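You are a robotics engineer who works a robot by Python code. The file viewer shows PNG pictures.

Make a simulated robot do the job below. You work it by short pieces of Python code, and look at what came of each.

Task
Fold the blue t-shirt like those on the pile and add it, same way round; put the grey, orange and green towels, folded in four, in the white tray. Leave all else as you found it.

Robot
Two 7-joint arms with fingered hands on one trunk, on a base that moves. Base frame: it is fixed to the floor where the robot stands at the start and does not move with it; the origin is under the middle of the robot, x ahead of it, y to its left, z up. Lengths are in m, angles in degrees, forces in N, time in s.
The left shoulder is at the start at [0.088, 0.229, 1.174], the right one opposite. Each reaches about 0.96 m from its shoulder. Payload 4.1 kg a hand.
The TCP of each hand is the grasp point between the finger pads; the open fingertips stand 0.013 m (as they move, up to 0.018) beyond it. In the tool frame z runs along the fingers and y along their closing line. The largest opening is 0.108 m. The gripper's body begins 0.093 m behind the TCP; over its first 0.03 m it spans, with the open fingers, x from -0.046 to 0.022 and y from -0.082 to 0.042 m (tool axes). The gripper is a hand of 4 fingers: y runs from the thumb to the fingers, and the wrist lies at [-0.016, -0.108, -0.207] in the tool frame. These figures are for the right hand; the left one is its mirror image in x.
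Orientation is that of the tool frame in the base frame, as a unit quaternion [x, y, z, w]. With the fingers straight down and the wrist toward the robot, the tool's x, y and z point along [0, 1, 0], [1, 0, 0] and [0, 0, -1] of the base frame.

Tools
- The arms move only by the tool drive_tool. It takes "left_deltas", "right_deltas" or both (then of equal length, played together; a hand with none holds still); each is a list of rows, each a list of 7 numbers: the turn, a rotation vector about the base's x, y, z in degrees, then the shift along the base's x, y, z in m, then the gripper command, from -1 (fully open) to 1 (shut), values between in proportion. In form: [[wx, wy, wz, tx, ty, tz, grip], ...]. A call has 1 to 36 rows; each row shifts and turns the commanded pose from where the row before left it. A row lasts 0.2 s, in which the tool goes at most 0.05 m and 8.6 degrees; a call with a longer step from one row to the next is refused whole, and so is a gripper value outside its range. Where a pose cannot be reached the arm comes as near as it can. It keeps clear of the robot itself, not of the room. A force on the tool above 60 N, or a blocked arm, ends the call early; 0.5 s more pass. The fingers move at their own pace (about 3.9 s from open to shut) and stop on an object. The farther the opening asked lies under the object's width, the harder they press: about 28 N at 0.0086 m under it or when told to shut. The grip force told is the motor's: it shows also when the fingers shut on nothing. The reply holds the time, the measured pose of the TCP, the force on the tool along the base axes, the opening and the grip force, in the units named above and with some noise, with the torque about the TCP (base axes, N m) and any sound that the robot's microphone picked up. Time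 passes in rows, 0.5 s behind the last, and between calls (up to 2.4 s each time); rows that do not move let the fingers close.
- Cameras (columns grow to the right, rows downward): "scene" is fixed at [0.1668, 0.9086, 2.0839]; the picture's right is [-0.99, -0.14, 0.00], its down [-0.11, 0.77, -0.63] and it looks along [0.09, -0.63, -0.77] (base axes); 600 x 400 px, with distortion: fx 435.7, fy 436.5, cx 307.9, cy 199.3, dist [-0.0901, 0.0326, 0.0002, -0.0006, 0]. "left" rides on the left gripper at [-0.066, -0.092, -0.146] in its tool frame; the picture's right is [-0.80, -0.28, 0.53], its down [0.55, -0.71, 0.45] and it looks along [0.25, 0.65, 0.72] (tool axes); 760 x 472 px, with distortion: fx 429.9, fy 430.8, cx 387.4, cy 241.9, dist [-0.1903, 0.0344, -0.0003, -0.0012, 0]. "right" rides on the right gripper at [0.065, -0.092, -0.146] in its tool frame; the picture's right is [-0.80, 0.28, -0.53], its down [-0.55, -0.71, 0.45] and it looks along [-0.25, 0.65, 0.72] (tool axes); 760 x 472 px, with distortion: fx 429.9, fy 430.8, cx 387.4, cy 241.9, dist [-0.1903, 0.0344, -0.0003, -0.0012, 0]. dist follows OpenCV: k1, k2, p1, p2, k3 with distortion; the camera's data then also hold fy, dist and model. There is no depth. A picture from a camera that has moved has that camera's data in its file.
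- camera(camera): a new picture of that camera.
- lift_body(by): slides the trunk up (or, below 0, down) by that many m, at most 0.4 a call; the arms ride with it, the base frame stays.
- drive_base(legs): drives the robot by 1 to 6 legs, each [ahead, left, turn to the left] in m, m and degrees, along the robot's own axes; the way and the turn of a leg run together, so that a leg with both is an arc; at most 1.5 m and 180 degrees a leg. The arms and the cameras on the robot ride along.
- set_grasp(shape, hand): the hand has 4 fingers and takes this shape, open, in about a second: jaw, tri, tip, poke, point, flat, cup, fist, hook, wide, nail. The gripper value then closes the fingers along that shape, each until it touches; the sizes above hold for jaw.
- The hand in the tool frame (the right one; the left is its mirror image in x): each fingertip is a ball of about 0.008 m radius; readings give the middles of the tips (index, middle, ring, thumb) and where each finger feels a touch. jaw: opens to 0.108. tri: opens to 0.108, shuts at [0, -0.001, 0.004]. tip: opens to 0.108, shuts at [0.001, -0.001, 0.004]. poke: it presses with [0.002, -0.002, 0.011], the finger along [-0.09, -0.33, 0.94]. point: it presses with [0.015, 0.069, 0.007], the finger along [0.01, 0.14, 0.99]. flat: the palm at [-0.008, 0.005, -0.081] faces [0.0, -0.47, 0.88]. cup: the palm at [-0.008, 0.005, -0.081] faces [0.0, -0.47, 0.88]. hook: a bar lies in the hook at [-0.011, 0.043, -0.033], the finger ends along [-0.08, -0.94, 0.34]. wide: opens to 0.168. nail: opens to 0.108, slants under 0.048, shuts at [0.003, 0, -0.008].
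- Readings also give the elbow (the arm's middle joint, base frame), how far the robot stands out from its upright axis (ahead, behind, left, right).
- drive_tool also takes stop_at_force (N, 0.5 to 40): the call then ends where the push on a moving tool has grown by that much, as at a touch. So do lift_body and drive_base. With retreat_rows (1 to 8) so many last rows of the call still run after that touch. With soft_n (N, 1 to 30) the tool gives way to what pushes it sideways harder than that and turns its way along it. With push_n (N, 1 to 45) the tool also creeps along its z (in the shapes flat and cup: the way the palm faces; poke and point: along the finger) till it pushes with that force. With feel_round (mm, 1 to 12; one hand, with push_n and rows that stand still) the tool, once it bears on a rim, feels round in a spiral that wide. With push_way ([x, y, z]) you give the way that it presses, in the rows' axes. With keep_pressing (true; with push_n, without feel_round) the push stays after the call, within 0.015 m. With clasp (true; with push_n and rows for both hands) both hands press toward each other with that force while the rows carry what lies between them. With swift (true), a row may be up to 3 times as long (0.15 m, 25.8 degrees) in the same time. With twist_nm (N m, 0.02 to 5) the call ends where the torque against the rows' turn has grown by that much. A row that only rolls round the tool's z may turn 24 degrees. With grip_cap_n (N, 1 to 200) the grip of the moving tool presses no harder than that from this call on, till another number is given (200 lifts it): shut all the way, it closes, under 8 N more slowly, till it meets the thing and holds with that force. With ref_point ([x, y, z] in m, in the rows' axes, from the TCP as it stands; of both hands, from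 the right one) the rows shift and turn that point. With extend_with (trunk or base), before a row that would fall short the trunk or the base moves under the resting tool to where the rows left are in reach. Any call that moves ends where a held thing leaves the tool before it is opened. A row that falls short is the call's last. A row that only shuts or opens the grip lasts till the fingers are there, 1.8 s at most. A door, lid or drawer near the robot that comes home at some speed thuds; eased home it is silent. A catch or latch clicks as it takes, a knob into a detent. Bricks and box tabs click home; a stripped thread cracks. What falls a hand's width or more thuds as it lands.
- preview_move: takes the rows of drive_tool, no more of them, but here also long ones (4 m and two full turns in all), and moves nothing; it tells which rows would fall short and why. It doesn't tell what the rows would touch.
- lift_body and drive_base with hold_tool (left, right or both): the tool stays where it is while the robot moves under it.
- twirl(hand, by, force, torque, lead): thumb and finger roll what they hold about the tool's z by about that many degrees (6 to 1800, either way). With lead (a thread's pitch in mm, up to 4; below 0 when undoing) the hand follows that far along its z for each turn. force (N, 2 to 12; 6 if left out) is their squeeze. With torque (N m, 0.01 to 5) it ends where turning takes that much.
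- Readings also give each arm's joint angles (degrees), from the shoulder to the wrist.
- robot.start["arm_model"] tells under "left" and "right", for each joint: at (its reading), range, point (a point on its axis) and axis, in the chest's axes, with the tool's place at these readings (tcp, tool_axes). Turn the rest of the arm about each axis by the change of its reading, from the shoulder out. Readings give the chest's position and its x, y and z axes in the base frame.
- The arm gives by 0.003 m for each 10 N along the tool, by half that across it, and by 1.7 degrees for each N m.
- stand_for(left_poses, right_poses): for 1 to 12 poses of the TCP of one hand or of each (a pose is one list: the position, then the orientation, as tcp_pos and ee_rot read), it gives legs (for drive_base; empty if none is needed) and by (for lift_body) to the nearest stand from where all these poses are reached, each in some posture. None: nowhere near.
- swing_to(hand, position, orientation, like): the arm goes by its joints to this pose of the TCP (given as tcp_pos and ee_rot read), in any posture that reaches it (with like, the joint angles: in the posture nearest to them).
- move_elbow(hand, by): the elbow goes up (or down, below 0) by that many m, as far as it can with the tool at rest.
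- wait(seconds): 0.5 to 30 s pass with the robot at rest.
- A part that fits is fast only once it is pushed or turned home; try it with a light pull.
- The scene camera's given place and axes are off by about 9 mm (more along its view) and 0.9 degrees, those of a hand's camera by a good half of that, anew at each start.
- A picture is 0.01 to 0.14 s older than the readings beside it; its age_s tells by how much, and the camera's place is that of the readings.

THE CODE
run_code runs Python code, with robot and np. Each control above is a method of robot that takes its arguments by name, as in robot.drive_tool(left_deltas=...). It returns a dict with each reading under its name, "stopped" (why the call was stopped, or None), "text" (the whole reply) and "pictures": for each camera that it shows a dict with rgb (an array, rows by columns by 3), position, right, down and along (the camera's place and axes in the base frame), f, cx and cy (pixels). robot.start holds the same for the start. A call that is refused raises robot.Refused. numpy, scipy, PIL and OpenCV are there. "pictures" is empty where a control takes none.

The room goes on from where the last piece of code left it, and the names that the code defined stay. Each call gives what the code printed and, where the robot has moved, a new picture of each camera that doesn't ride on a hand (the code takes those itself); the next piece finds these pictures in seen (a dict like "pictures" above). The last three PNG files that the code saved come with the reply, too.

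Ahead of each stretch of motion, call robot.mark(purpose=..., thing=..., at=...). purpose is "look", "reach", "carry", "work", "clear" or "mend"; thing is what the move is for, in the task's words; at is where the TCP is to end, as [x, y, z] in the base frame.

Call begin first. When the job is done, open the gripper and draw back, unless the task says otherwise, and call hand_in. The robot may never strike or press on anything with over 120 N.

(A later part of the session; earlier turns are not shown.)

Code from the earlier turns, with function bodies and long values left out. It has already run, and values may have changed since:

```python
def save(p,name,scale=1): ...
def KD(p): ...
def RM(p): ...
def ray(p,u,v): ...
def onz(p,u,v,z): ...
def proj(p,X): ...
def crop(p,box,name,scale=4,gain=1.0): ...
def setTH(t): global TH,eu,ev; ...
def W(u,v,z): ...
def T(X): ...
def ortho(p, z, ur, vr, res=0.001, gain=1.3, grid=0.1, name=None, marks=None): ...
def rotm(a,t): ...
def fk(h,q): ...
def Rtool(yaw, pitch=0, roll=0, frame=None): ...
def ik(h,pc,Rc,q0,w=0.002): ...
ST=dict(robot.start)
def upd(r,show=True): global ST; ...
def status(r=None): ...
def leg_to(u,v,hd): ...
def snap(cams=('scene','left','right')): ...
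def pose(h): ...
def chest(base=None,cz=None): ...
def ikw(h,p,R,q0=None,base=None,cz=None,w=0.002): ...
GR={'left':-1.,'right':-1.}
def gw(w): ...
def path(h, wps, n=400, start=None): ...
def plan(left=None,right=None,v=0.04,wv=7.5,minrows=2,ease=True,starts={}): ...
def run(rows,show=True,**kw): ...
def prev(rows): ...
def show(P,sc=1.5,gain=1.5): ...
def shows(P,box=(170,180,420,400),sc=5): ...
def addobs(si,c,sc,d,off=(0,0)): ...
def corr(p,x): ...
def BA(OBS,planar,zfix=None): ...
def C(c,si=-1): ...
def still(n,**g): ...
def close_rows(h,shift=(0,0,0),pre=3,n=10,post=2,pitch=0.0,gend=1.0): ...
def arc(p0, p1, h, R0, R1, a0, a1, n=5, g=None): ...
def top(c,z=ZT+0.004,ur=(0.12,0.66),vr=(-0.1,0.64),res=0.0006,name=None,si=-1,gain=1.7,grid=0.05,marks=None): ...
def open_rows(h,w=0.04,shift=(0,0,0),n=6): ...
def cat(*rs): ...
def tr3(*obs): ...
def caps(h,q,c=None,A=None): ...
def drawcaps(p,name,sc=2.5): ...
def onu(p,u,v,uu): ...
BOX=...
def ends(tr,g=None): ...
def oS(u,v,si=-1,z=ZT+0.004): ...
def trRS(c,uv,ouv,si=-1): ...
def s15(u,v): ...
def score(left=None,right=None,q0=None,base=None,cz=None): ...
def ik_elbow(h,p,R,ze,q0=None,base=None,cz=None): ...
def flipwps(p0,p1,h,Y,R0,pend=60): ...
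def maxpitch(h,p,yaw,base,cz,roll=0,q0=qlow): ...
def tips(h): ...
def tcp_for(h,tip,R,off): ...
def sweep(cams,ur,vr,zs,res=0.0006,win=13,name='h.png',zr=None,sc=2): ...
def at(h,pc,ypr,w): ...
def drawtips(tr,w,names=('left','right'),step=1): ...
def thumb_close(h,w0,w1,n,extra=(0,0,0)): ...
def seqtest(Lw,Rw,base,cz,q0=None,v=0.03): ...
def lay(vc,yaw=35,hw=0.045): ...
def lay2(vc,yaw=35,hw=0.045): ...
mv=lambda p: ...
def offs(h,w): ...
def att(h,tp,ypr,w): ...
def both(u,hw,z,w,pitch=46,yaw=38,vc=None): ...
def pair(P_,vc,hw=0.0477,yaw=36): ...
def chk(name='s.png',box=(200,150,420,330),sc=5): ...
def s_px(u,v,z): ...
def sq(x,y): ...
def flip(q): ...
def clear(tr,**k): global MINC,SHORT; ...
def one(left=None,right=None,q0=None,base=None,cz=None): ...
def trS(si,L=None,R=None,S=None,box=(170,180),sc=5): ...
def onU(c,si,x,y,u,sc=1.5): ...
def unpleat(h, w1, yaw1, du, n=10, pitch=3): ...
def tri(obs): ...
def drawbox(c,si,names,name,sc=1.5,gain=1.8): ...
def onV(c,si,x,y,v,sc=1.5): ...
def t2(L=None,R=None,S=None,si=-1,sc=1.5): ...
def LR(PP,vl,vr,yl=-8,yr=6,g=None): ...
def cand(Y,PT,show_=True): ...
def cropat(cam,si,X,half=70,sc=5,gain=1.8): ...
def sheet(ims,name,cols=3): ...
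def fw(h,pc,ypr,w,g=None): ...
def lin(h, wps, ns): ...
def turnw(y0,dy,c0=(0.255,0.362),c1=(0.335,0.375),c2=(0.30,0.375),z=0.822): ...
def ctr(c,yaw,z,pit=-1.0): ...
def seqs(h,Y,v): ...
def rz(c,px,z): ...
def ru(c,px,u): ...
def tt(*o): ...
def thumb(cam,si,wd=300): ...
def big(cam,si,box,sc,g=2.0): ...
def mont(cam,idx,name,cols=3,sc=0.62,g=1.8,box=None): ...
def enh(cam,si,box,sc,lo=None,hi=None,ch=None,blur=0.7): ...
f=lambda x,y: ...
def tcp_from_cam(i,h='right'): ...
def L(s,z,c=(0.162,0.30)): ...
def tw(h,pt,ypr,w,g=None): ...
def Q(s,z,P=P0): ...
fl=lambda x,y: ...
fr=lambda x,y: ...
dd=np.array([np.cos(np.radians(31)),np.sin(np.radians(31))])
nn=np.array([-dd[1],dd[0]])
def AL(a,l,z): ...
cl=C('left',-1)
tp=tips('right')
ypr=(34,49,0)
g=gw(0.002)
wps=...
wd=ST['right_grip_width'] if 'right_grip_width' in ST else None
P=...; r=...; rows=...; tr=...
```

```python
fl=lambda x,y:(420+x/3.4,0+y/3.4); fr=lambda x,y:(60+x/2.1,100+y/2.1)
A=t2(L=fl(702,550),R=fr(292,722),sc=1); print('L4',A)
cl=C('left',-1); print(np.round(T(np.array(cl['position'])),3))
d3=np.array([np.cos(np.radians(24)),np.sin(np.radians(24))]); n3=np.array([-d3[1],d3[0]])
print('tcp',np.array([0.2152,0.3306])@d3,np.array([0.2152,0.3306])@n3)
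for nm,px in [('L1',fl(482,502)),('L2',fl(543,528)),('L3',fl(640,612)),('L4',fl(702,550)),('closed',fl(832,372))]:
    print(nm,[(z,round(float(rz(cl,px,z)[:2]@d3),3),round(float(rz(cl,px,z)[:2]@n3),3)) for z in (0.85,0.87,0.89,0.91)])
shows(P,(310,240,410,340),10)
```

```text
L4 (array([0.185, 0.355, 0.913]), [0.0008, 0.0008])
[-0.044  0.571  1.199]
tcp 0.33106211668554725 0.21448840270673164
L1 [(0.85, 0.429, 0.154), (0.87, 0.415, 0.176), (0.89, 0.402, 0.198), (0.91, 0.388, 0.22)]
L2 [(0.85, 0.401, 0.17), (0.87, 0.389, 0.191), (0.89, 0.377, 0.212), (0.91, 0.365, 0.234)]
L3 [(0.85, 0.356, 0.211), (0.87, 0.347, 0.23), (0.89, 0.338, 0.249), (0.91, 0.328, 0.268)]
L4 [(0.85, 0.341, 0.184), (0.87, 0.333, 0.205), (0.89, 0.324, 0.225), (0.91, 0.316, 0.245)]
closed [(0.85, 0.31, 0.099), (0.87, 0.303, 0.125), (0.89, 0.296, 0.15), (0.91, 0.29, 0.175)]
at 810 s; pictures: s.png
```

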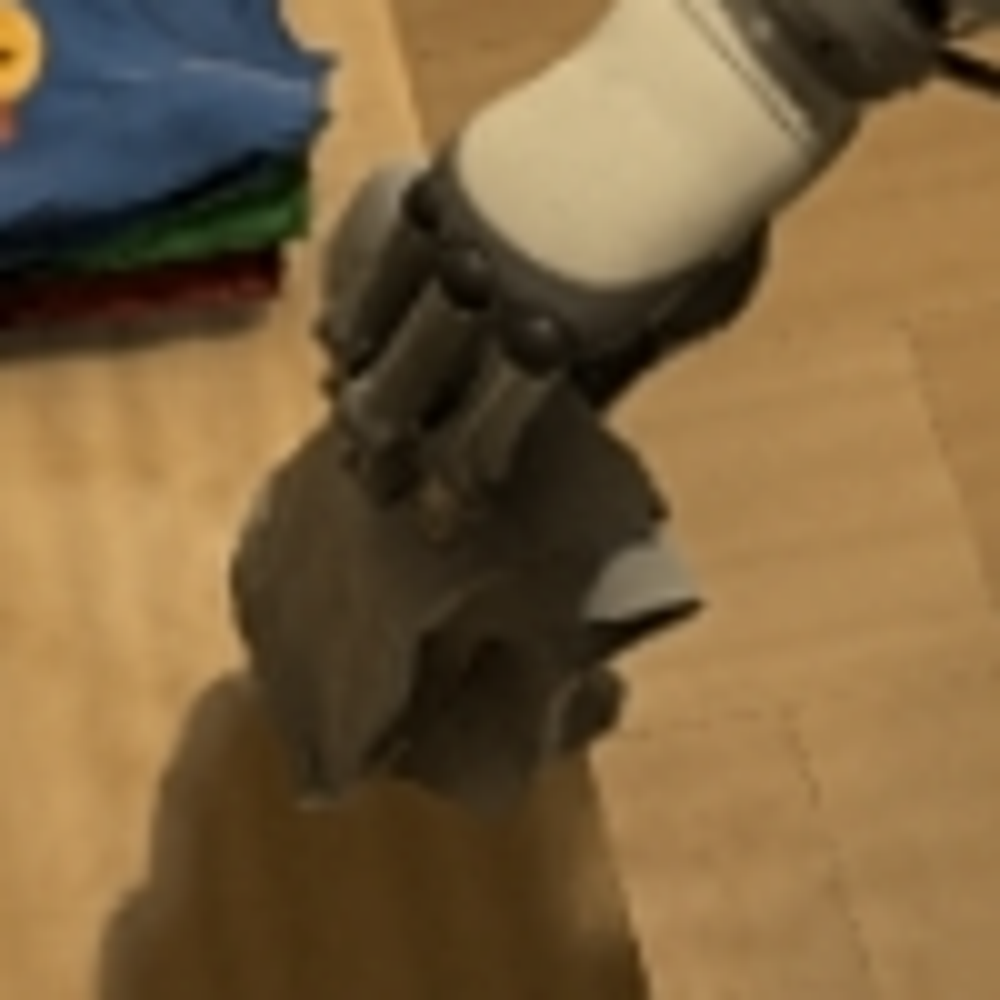

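```python
g=GR['right']
robot.mark(purpose="carry",thing="grey towel",at=list(map(float,W(0.24,-0.30,1.05))))
rows,tr=plan(right=[((0.185,0.24,1.10),Rtool(14,20,0),g),((0.155,0.121,1.105),Rtool(1,18,0),g)],v=0.035)
clear(tr); r=prev(rows)
if MINC>0.015 and 'every row' in r['text']:
    run(rows,show=False)
    lg=leg_to(-0.303,-0.051,17.6); print(lg)
    r=robot.drive_base(legs=[lg]); upd(r)
    if r['stopped'] is None:
        r=robot.lift_body(by=-0.055); upd(r)
    P=snap(); show(P)
```

```text
n 10 short {} {} {'right': array([  37.,   57.,   -2.,  134., -133.,   99., -135.])}
9 rows; every row is in reach
right fingertips at the last pose, as now bent (base frame): [[0.122, 0.174, 1.106], [0.128, 0.157, 1.106], [0.13, 0.138, 1.108], [0.101, 0.159, 1.1]]
[0.08399994744440756, -0.4212408697253019, -0.5999999999999979]
t=815.7 stopped=None
 L uvz=[0.1767 0.1694 1.0761] w=0.0801 gf=0.0 F=[-0.5  0.3 -0.9] q=[  82   93  -71  139 -116   51 -120] elb=[-0.09  0.54  1.33]
 R uvz=[ 0.2379 -0.3032  1.1056] w=0.0130 gf=14.4 F=[ 1.6  0.5 -0.2] q=[  38   61   -5  134 -131   97 -132] elb=[-0.02 -0.6   1.1 ]
 base uv=[-0.304 -0.046] hd=17.6 chest z=1.211
t=817.0 stopped=None
 L uvz=[0.1768 0.1697 1.0217] w=0.0801 gf=0.0 F=[-1.5 -1.4 -2. ] q=[  82   93  -71  139 -116   51 -120] elb=[-0.09  0.54  1.27]
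 R uvz=[ 0.238  -0.3036  1.0511] w=0.0130 gf=14.6 F=[-0.4  0.8  0.3] q=[  38   61   -5  134 -131   97 -132] elb=[-0.02 -0.6   1.05]
 base uv=[-0.304 -0.046] hd=17.6 chest z=1.156
snap 204
at 817 s; pictures: scene, l.png, r.png
```

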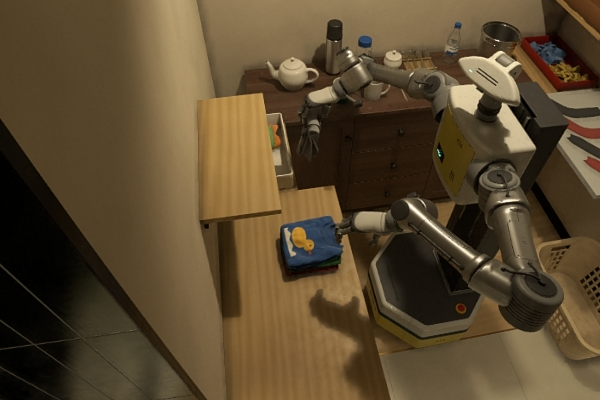

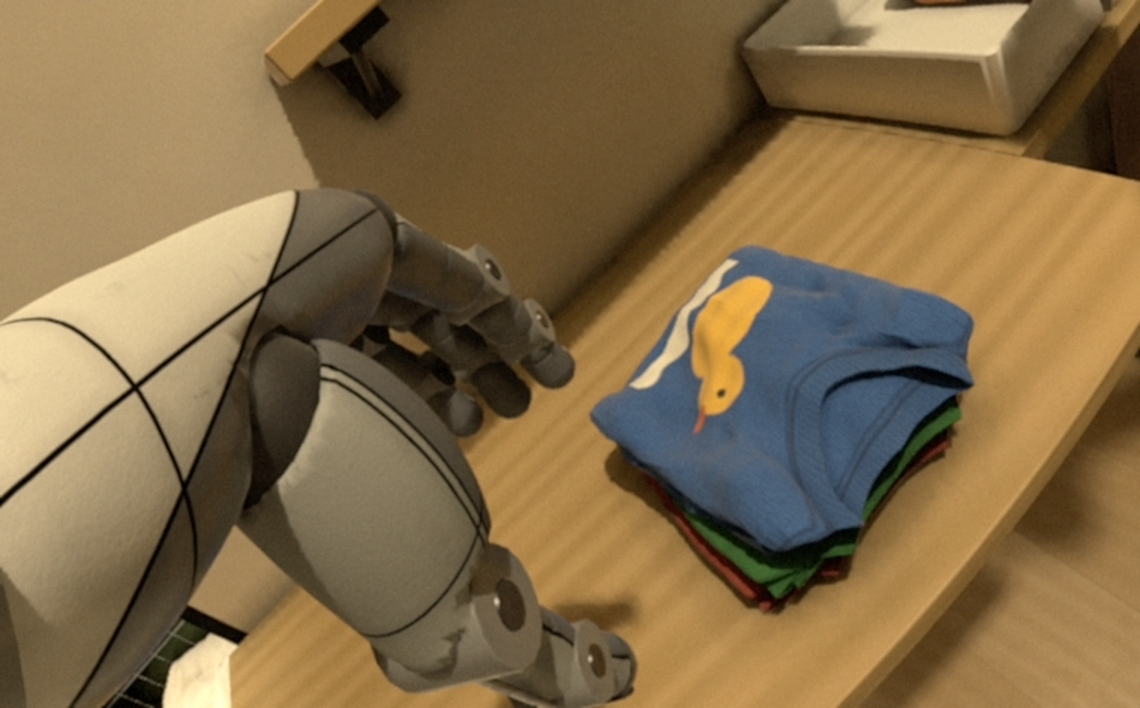

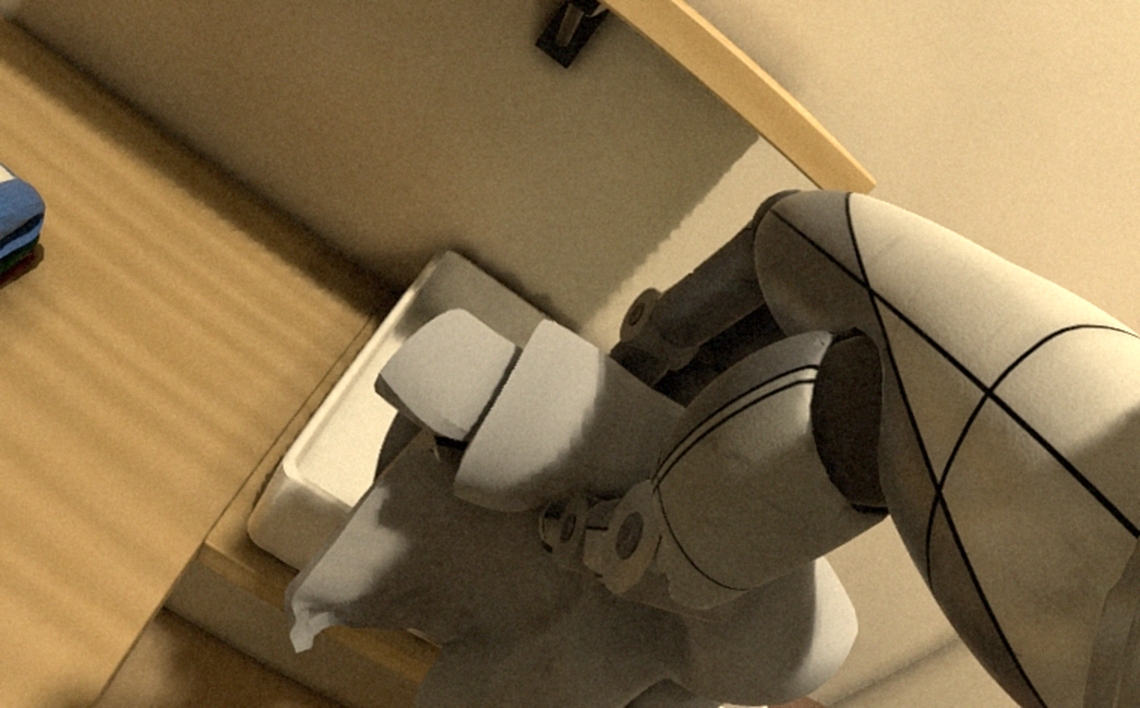

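```python
c=C('right',-1)
top('right',z=0.888,ur=(0.28,0.64),vr=(-0.42,-0.16),res=0.0004,name='a.png',si=-1,gain=1.7,grid=0.02)
top('right',z=0.888,ur=(0.28,0.64),vr=(-0.42,-0.16),res=0.0004,name='b.png',si=185,gain=1.7,grid=0.02)
g=GR['right']
wp=[((0.262,-0.303,1.0),Rtool(0,14,0),g),((0.33,-0.303,0.968),Rtool(0,12,0),g),((0.40,-0.303,0.94),Rtool(0,15,0),g),((0.46,-0.303,0.905),Rtool(0,19,0),g),((0.497,-0.303,0.872),Rtool(0,19,0),g)]
rows,tr=plan(right=wp,v=0.02)
clear(tr); r=prev(rows)
```

```text
n 19 short {} {('right', 'shelf'): ((0.04), 'wrist', 16), ('right', 'trayL'): ((0.049), 'fing', 18), ('right', 'trayB'): ((0.048), 'fing', 18)} {'right': array([  43.,   41.,  -23.,   82., -152.,   58., -151.])}
18 rows; every row is in reach
right fingertips at the last pose, as now bent (base frame): [[0.576, -0.126, 0.872], [0.582, -0.143, 0.872], [0.584, -0.162, 0.874], [0.555, -0.14, 0.866]]
at 819 s; pictures: scene, a.png, b.png
```

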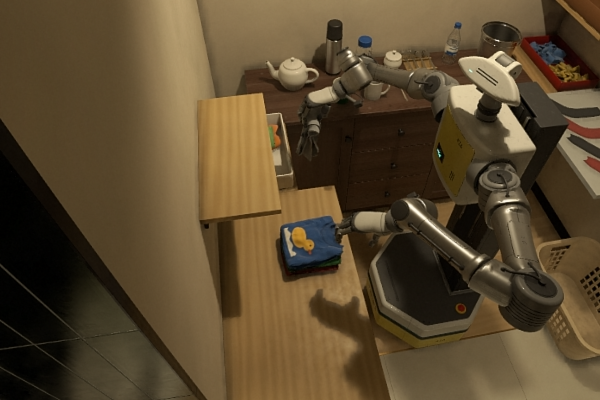

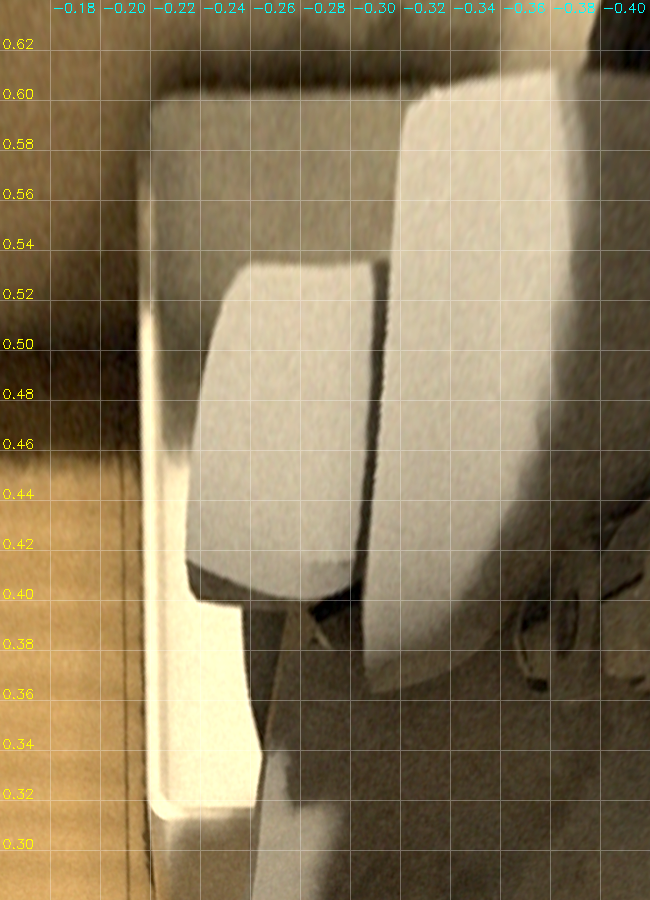

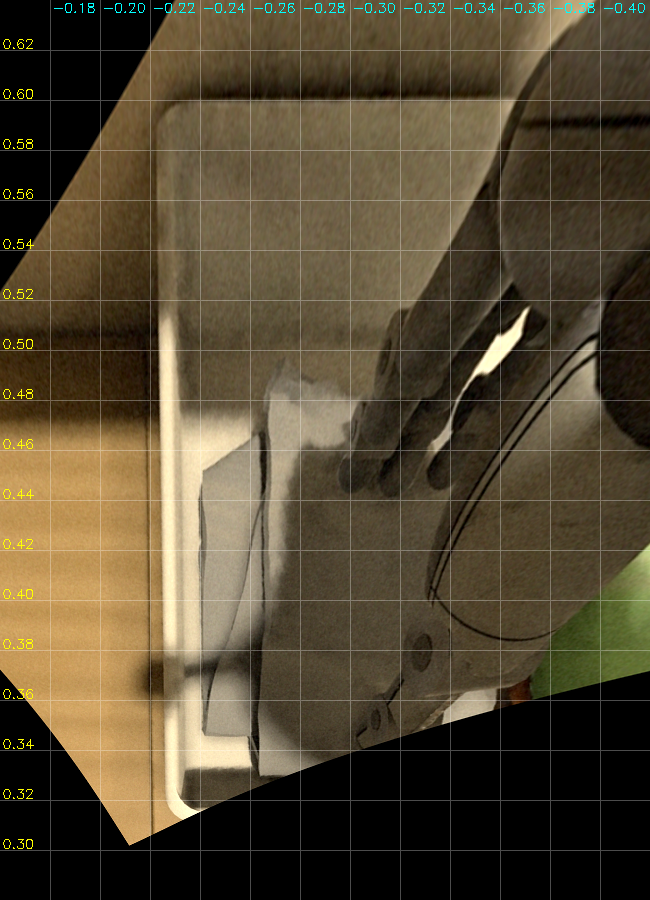

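```python
robot.mark(purpose="carry",thing="grey towel",at=list(map(float,W(0.497,-0.303,0.872))))
if MINC>0.015 and 'every row' in r['text']:
    run(rows)
    P=snap(); big('right',-1,(0,60,620,472),1.9,2.4).save('r.png')
    big('left',-1,(480,0,760,120),4.1,2.2).save('l.png')
    shows(P,(240,100,340,200),8)
```

```text
t=823.2 stopped=None
 L uvz=[0.1768 0.1699 1.0212] w=0.0801 gf=0.1 F=[-1.3 -0.4 -2.3] q=[  82   93  -71  139 -116   51 -120] elb=[-0.09  0.54  1.27]
 R uvz=[ 0.4966 -0.303   0.8714] w=0.0124 gf=13.6 F=[-1.   0.3  1. ] q=[  46   45  -30   83 -149   56 -145] elb=[ 0.05 -0.51  1.  ]
 base uv=[-0.304 -0.046] hd=17.6 chest z=1.155
snap 205
at 823 s; pictures: scene, r.png, l.png, s.png
```

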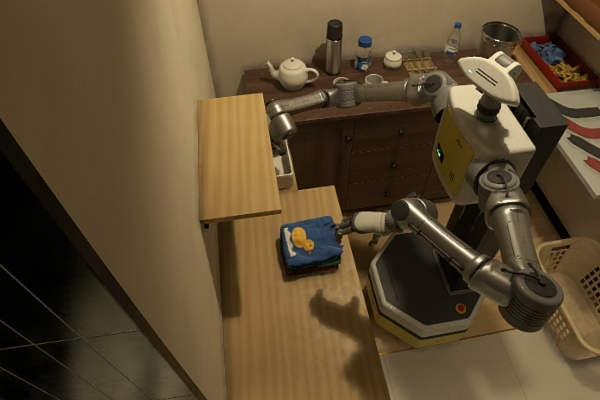

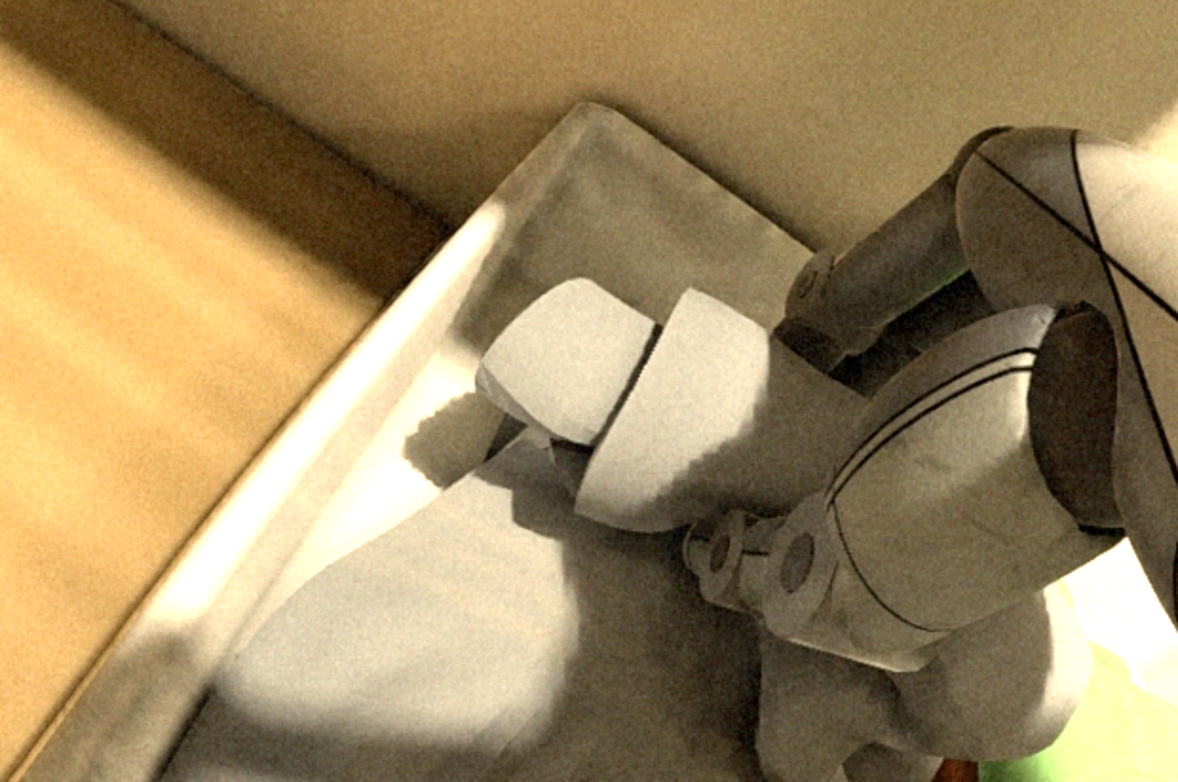

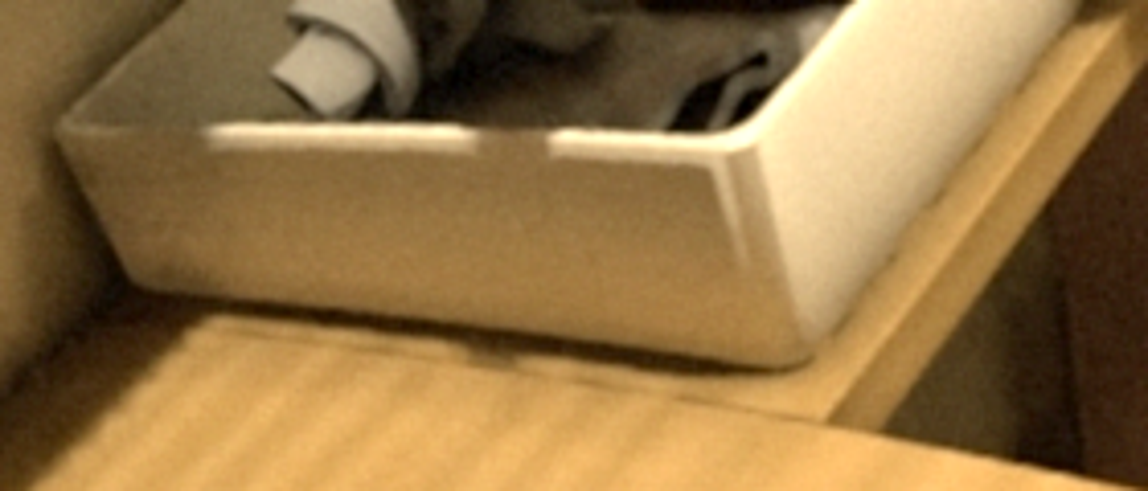

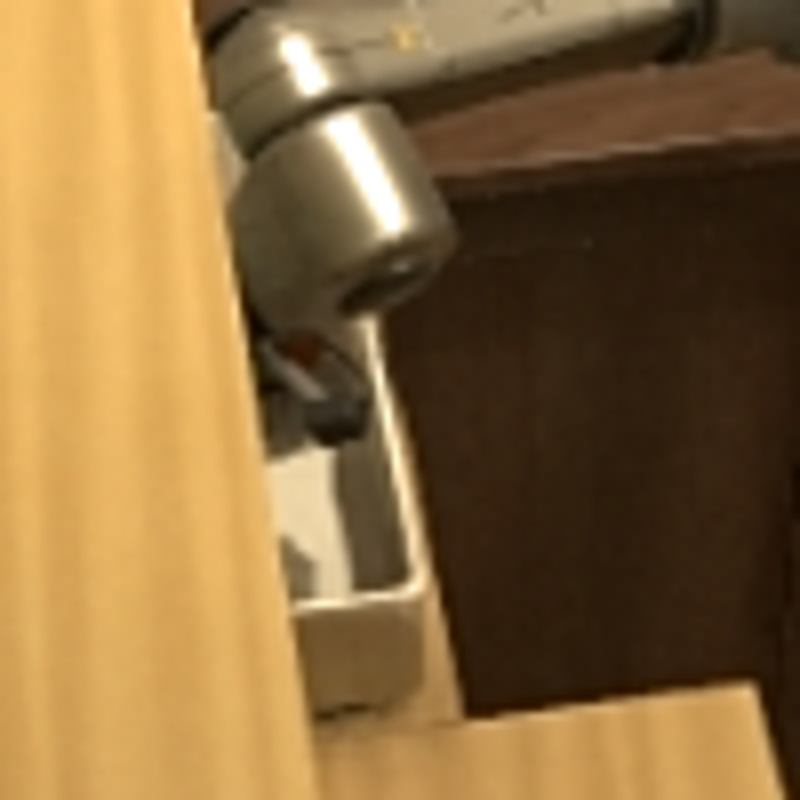

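```python
top('right',z=0.835,ur=(0.34,0.62),vr=(-0.45,-0.19),res=0.0003,name='a.png',si=-1,gain=2.6,grid=0.02)
top('left',z=0.84,ur=(0.30,0.62),vr=(-0.45,-0.19),res=0.0004,name='b.png',si=-1,gain=2.6,grid=0.02)
```

```text
at 823 s; pictures: a.png, b.png
```

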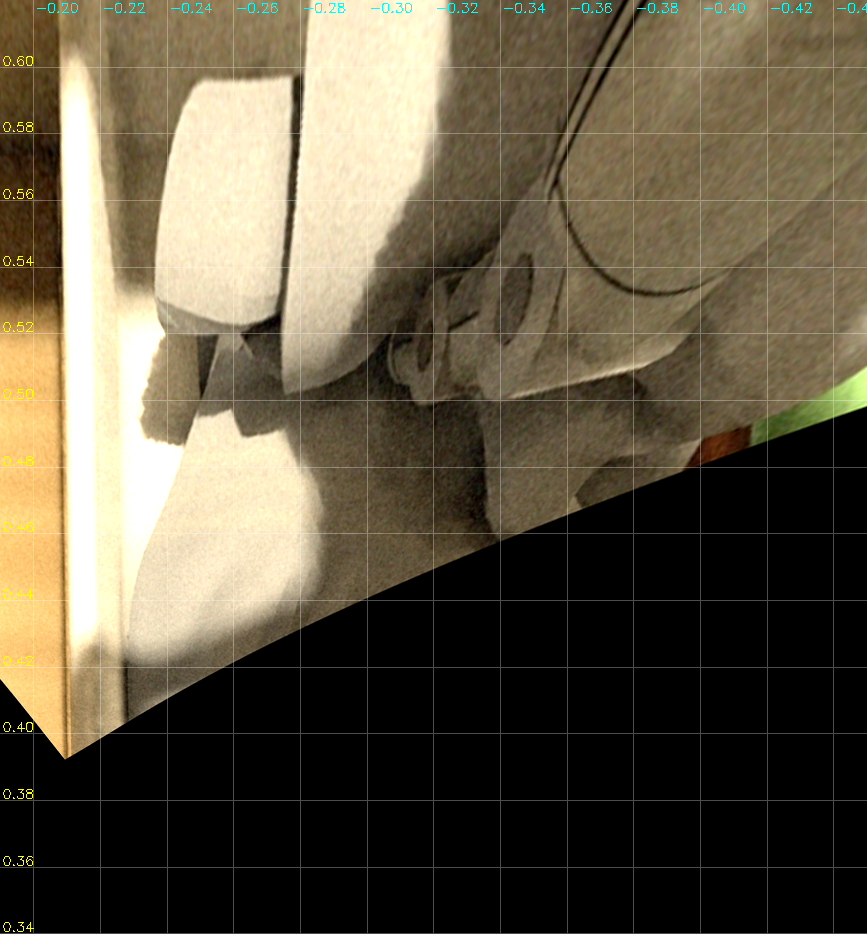

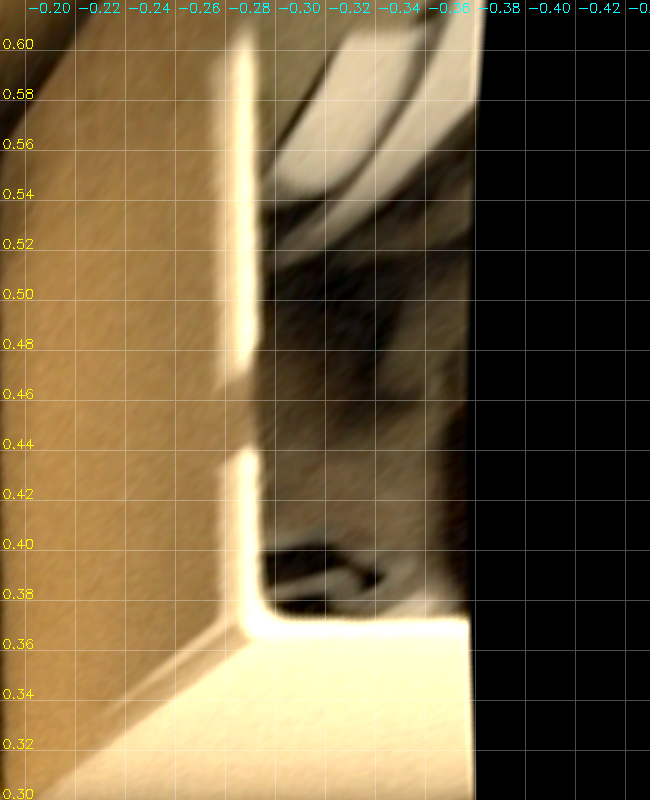

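```python
g=GR['right']
wps=[((0.503,-0.311,0.864),Rtool(9,19,0),g),((0.512,-0.314,0.854),Rtool(15,18,0),g),
     tw('right',(0.503,-0.318,0.848),(14,18,0),0.04),tw('right',(0.521,-0.316,0.856),(12,19,0),0.04),tw('right',(0.528,-0.316,0.885),(10,23,0),0.036),
     tw('right',(0.50,-0.32,0.915),(6,26,0),0.04),((0.43,-0.335,0.96),Rtool(2,18,0),gw(0.045)),((0.365,-0.36,0.96),Rtool(-3,2,0),gw(0.045))]
rows,tr=lin('right',wps,[3,3,7,3,3,3,3,4])
clear(tr); r=prev(rows)
if MINC>0.008 and 'every row' in r['text']:
    robot.mark(purpose="clear",thing="grey towel",at=list(map(float,W(0.365,-0.36,0.96))))
    run(rows)
    P=snap(); big('right',-1,(0,0,620,472),1.9,2.0).save('r.png')
    top('right',z=0.836,ur=(0.30,0.62),vr=(-0.48,-0.19),res=0.0003,name='a.png',si=-1,gain=2.2,grid=0.02)
```

```text
n 30 short {} {('right', 'shelf'): ((0.009), 'wrist', 22), ('right', 'wall'): ((0.014), 'fing', 19), ('right', 'trayL'): ((0.047), 'fing', 13), ('right', 'trayB'): ((0.001), 'fing', 16)} {'right': array([  50.,   65.,  -33.,   99., -124.,   77., -140.])}
29 rows; every row is in reach
right fingertips at the last pose, as now bent (base frame): [[0.469, -0.221, 0.957], [0.474, -0.238, 0.957], [0.475, -0.256, 0.96], [0.446, -0.234, 0.958]]
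at 823 s; pictures: scene
```

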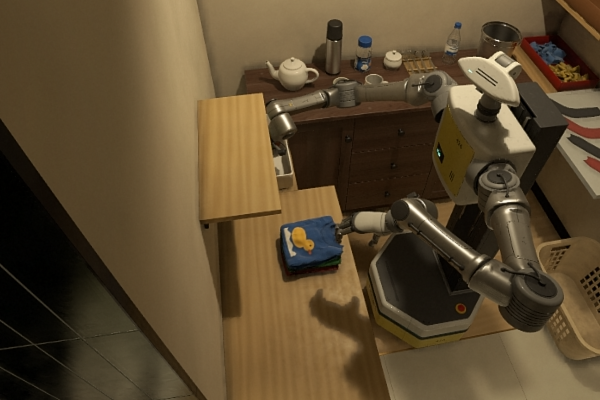

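```python
wps=[((0.503,-0.311,0.864),Rtool(9,19,0),g),((0.51,-0.314,0.854),Rtool(15,19,0),g),
     tw('right',(0.500,-0.318,0.847),(14,20,0),0.036),tw('right',(0.516,-0.316,0.853),(12,22,0),0.036),tw('right',(0.521,-0.316,0.880),(10,27,0),0.034),
     tw('right',(0.49,-0.32,0.905),(6,28,0),0.038),((0.42,-0.335,0.945),Rtool(2,20,0),gw(0.045)),((0.365,-0.36,0.955),Rtool(-3,2,0),gw(0.045))]
rows,tr=lin('right',wps,[3,3,6,3,3,3,3,4])
clear(tr); r=prev(rows)
if MINC>0.007 and 'every row' in r['text']:
    robot.mark(purpose="clear",thing="grey towel",at=list(map(float,W(0.365,-0.36,0.955))))
    run(rows)
    P=snap(); big('right',-1,(0,0,620,472),1.9,2.0).save('r.png')
    top('right',z=0.836,ur=(0.30,0.62),vr=(-0.48,-0.19),res=0.0003,name='a.png',si=-1,gain=2.2,grid=0.02)
```

```text
n 29 short {} {('right', 'shelf'): ((0.031), 'wrist', 21), ('right', 'wall'): ((0.025), 'fing', 16), ('right', 'trayL'): ((0.048), 'fing', 12), ('right', 'trayB'): ((0.008), 'fing', 15)} {'right': array([  47.,   62.,  -28.,   99., -126.,   79., -142.])}
28 rows; every row is in reach
right fingertips at the last pose, as now bent (base frame): [[0.468, -0.221, 0.952], [0.474, -0.238, 0.952], [0.474, -0.256, 0.955], [0.446, -0.234, 0.953]]
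t=829.4 stopped=None
 L uvz=[0.177  0.1696 1.0212] w=0.0801 gf=0.0 F=[-0.8 -0.5 -1.8] q=[  82   93  -71  139 -116   51 -120] elb=[-0.09  0.54  1.27]
 R uvz=[ 0.365  -0.3593  0.9552] w=0.0446 gf=0.0 F=[ 1.2  2.3 -1.1] q=[  53   68  -39  100 -122   73 -137] elb=[ 0.   -0.6   1.12]
 base uv=[-0.304 -0.046] hd=17.6 chest z=1.155
snap 206
at 829 s; pictures: scene, r.png, a.png
```

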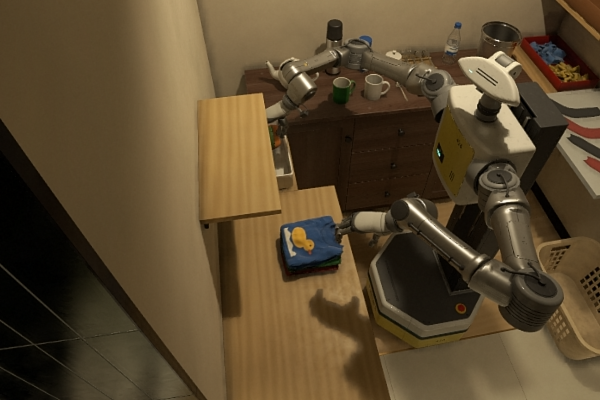

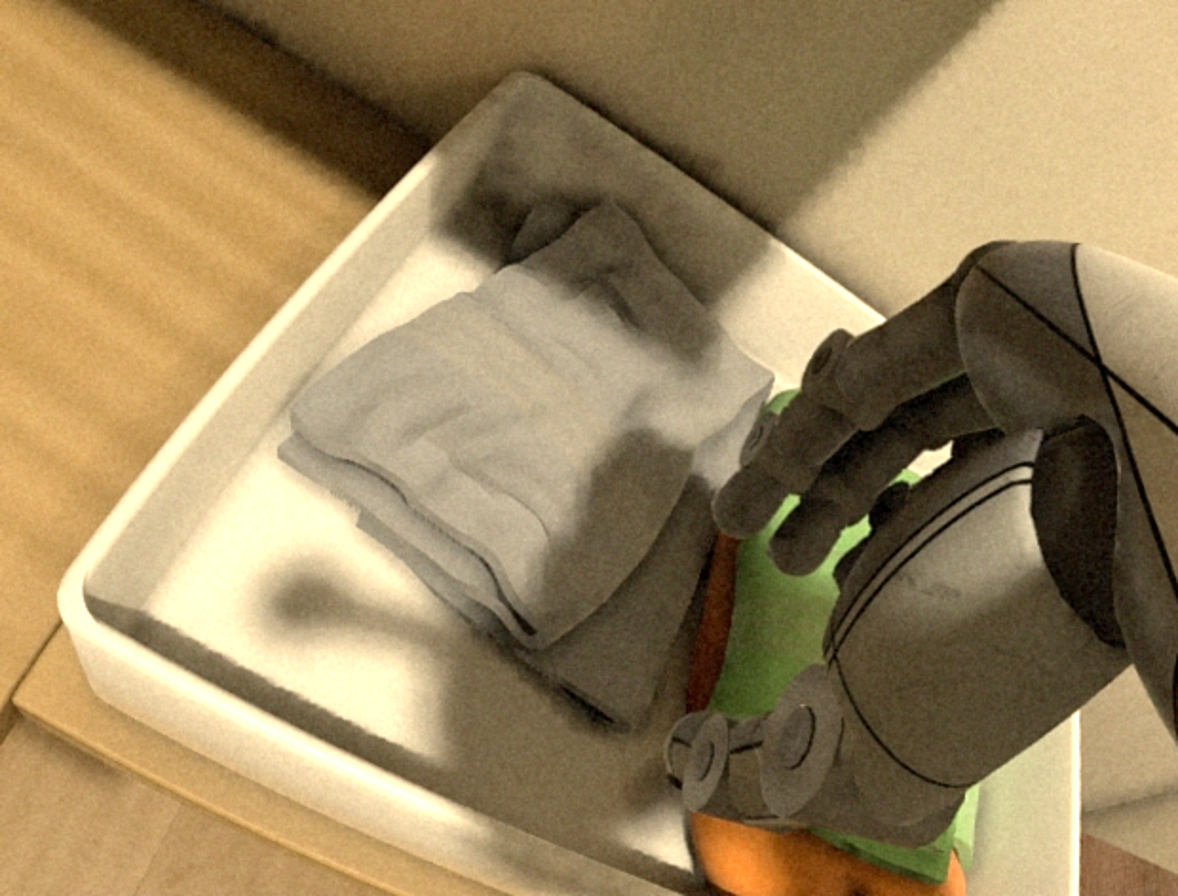

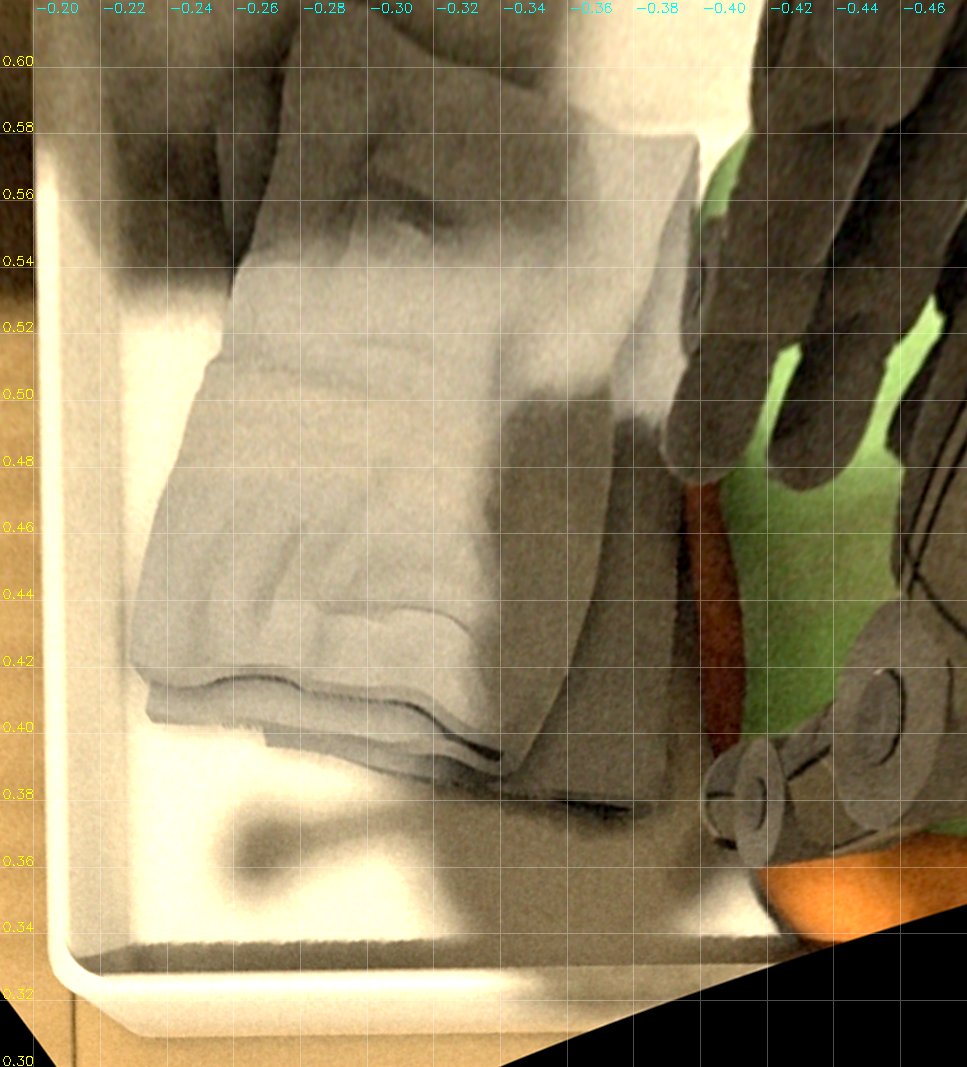

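```python
for k in ['trayL','trayF','trayR','trayB']:
    lo,hi=BOX[k]; BOX[k]=([lo[0]+0.002,lo[1]+0.007,lo[2]],[hi[0]+0.002,hi[1]+0.007,hi[2]])
for yaw,p in [(-55,3),(-70,3),(-85,3),(-70,10),(-85,10)]:
    wp=[((0.385,-0.35,0.91),Rtool(yaw*0.6,p+4,0),gw(0.04)),((0.412,-0.338,0.865),Rtool(yaw,p,0),gw(0.04)),((0.412,-0.338,0.843),Rtool(yaw,p,0),gw(0.04)),((0.40,-0.375,0.86),Rtool(yaw,p,0),gw(0.04))]
    rows,tr=plan(right=wp,v=0.02)
    print(yaw,p,end=' '); clear(tr)
big('right',206,(130,220,400,400),4.6,2.6).save('a.png')
```

```text
-55 3 n 13 short {} {('right', 'shelf'): ((-0.002), 'wrist', 8), ('right', 'brk2'): ((0.042), 'wrist', 8), ('right', 'trayF'): ((0.048), 'palm', 10)} {'right': array([  55.,   50.,  -44.,   86., -149.,  101.,  -93.])}
-70 3 n 15 short {} {('right', 'shelf'): ((-0.015), 'wrist', 10), ('right', 'brk2'): ((0.014), 'wrist', 10), ('right', 'trayF'): ((0.043), 'fing', 14)} {'right': array([  57.,   45.,  -43.,   80., -151.,  109.,  -83.])}
-85 3 n 17 short {} {('right', 'shelf'): ((-0.023), 'wrist', 11), ('right', 'brk2'): ((-0.014), 'wrist', 12), ('right', 'trayF'): ((0.036), 'fing', 16), ('right', 'brk2b'): ((0.055), 'cam', 12)} {'right': array([  64.,   44.,  -52.,   71., -144.,  113.,  -69.])}
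-70 10 n 15 short {} {('right', 'shelf'): ((-0.003), 'wrist', 10), ('right', 'brk2'): ((0.015), 'wrist', 10), ('right', 'trayL'): ((0.056), 'palm', 11), ('right', 'trayF'): ((0.042), 'fing', 14)} {'right': array([  57.,   44.,  -45.,   83., -159.,  113.,  -83.])}
-85 10 n 17 short {} {('right', 'shelf'): ((-0.012), 'wrist', 11), ('right', 'brk2'): ((-0.017), 'wrist', 12), ('right', 'trayL'): ((0.052), 'palm', 13), ('right', 'trayF'): ((0.035), 'fing', 16)} {'right': array([  69.,   43.,  -63.,   70., -142.,  113.,  -65.])}
at 829 s; pictures: a.png
```

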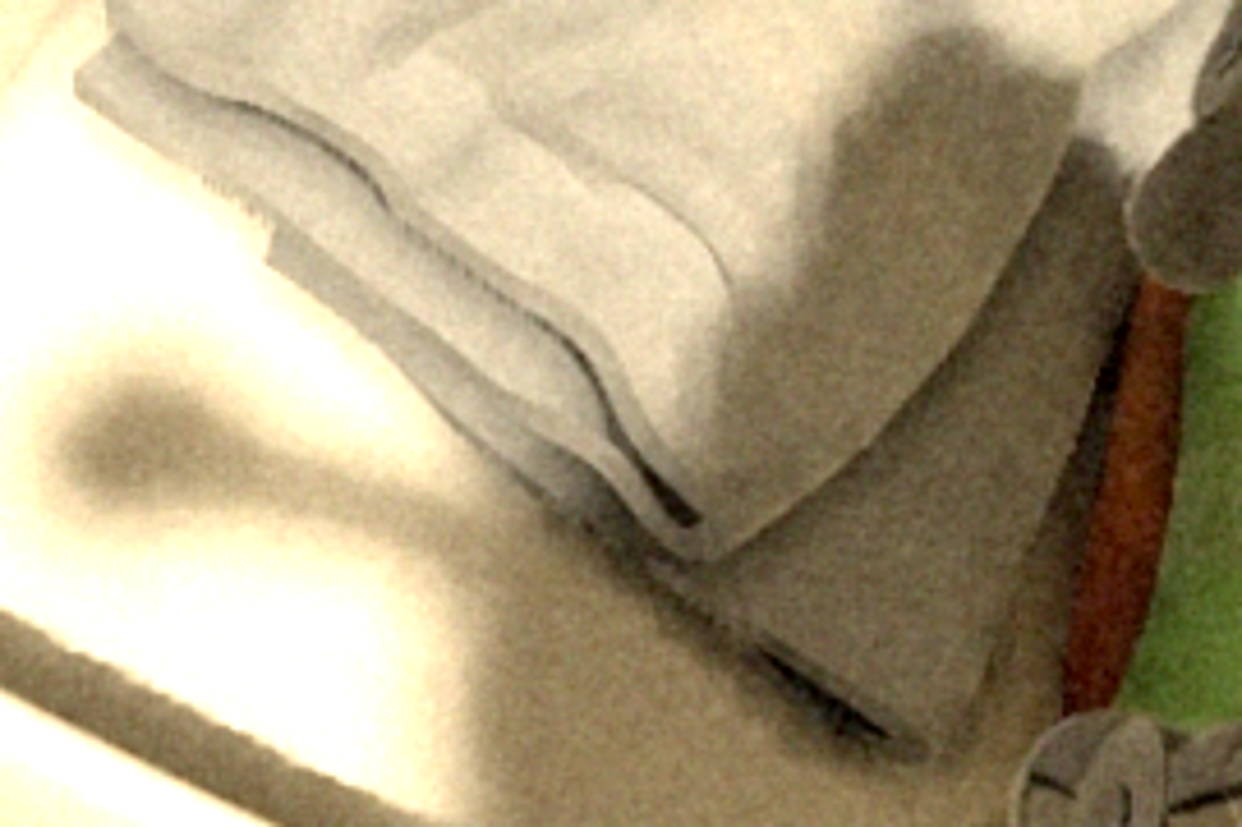

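```python
wps=[tw('right',(0.358,-0.33,0.90),(-6,8,0),0.046),tw('right',(0.362,-0.325,0.866),(-8,12,0),0.046)]
rows,tr=lin('right',wps,[3,3])
clear(tr); r=prev(rows)
if MINC>0.007 and 'every row' in r['text']:
    robot.mark(purpose="mend",thing="grey towel",at=list(map(float,W(0.39,-0.33,0.845))))
    run(rows)
    P=snap(); big('right',-1,(120,150,500,472),3.2,2.6).save('r.png')
    print(np.round(tips('right'),4))
```

```text
n 7 short {} {('right', 'shelf'): ((0.046), 'palm', 0), ('right', 'trayF'): ((0.053), 'palm', 6)} {'right': array([  48.,   60.,  -43.,  102., -145.,   69., -122.])}
6 rows; every row is in reach
right fingertips at the last pose, as now bent (base frame): [[0.5, -0.178, 0.878], [0.504, -0.197, 0.877], [0.506, -0.215, 0.882], [0.443, -0.2, 0.866]]
t=831.0 stopped=None
 L uvz=[0.177  0.1698 1.0212] w=0.0801 gf=0.0 F=[-0.9 -0.1 -1.5] q=[  82   93  -71  139 -116   51 -120] elb=[-0.09  0.54  1.27]
 R uvz=[ 0.3919 -0.3263  0.8754] w=0.0455 gf=0.0 F=[1.1 0.4 0.9] q=[  48   60  -42  103 -145   69 -122] elb=[ 0.02 -0.57  1.06]
 base uv=[-0.304 -0.046] hd=17.6 chest z=1.156
snap 207
[[ 0.4232 -0.3219  0.8777]
 [ 0.4222 -0.3404  0.8775]
 [ 0.4186 -0.3582  0.8831]
 [ 0.3624 -0.3252  0.866 ]]
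at 831 s; pictures: scene, r.png
```

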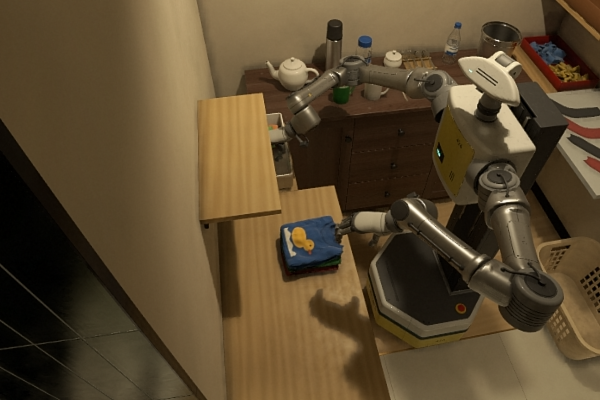

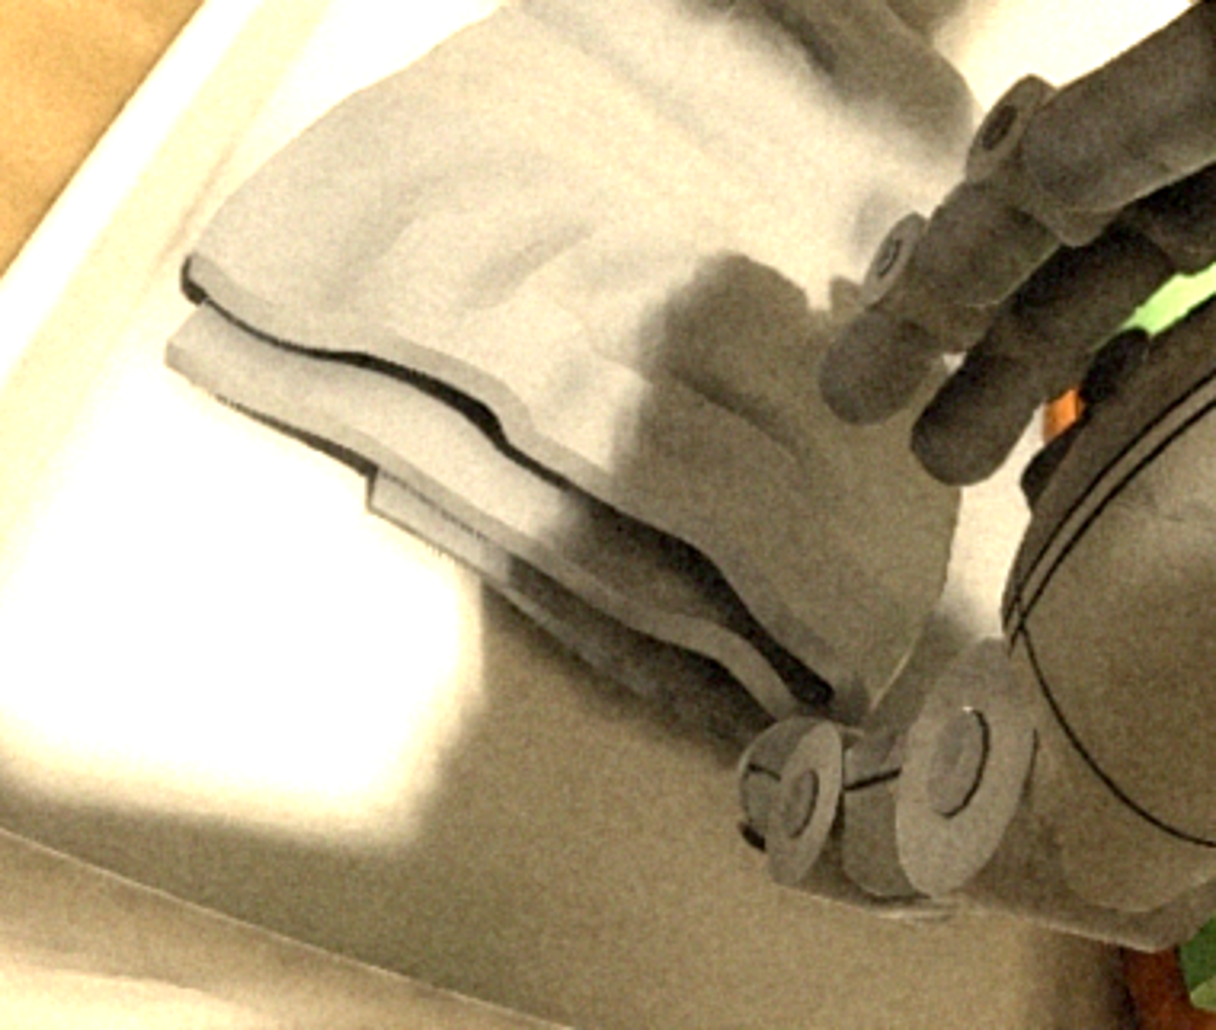

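```python
f6=lambda x,y:(130+x/4.6,220+y/4.6); f7=lambda x,y:(120+x/3.2,150+y/3.2)
def tr2(a,b,ia=206,ib=207):
    return tri([('right',ia,a),('right',ib,b)])
try:
    print('L3 corner',tr2(f6(76,85),f7(167,355)))
except Exception as e:
    print('fmt',e)
    def tr2(a,b,ia=206,ib=207): return tri([('right',a,ia),('right',b,ib)])
    print('L3 corner',tr2(f6(76,85),f7(167,355)))
print('L2 corner',tr2(f6(266,258),f7(369,510)))
print('closed gap',tr2(f6(700,522),f7(833,697)))
print('L3 arch',tr2(f6(598,455),f7(725,645)))
print('L4 arch',tr2(f6(572,338),f7(705,550)))
print('L4 arch2',tr2(f6(375,185),f7(490,408)))
print('crease end',tr2(f6(730,290),f7(797,462)))
```

```text
fmt not enough values to unpack (expected 4, got 3)
Traceback (most recent call last):
  File "code394", line 9, in <module>
    print('L3 corner',tr2(f6(76,85),f7(167,355)))
                      ~~~^^^^^^^^^^^^^^^^^^^^^^^
  File "code394", line 8, in tr2
    def tr2(a,b,ia=206,ib=207): return tri([('right',a,ia),('right',b,ib)])
                                       ~~~^^^^^^^^^^^^^^^^^^^^^^^^^^^^^^^^^
  File "code183", line 3, in tri
    for c,si,x,y in obs:
        ^^^^^^^^
ValueError: not enough values to unpack (expected 4, got 3)
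at 831 s; pictures: none, as the robot has not moved
```

```python
def tr2(a,b,ia=206,ib=207): return tri([('right',ia,*a),('right',ib,*b)])
print('L3 corner',tr2(f6(76,85),f7(167,355)))
print('L2 corner',tr2(f6(266,258),f7(369,510)))
print('closed gap',tr2(f6(700,522),f7(833,697)))
print('L3 arch',tr2(f6(598,455),f7(725,645)))
print('L4 arch',tr2(f6(572,338),f7(705,550)))
print('L4 arch2',tr2(f6(375,185),f7(490,408)))
print('crease end',tr2(f6(730,290),f7(797,462)))
c=C('right',207)
for nm,px in [('L2 hem',f7(640,700)),('L2 hem2',f7(740,770)),('L3 under',f7(720,668))]:
    print(nm,np.round(rz(c,px,0.824),3),np.round(rz(c,px,0.84),3))
```

```text
L3 corner (array([ 0.412, -0.233,  0.822]), [0.0003, 0.0003])
L2 corner (array([ 0.403, -0.27 ,  0.821]), [0.0005, 0.0005])
closed gap (array([ 0.388, -0.339,  0.847]), [0.0, 0.0])
L3 arch (array([ 0.393, -0.323,  0.842]), [0.0003, 0.0003])
L4 arch (array([ 0.4  , -0.312,  0.852]), [0.0008, 0.0008])
L4 arch2 (array([ 0.41 , -0.278,  0.846]), [0.0006, 0.0006])
crease end (array([ 0.423, -0.327,  0.85 ]), [0.0021, 0.0021])
L2 hem [ 0.39  -0.319  0.824] [ 0.38  -0.312  0.84 ]
L2 hem2 [ 0.385 -0.337  0.824] [ 0.375 -0.329  0.84 ]
L3 under [ 0.401 -0.331  0.824] [ 0.39  -0.323  0.84 ]
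at 831 s; pictures: none, as the robot has not moved
```

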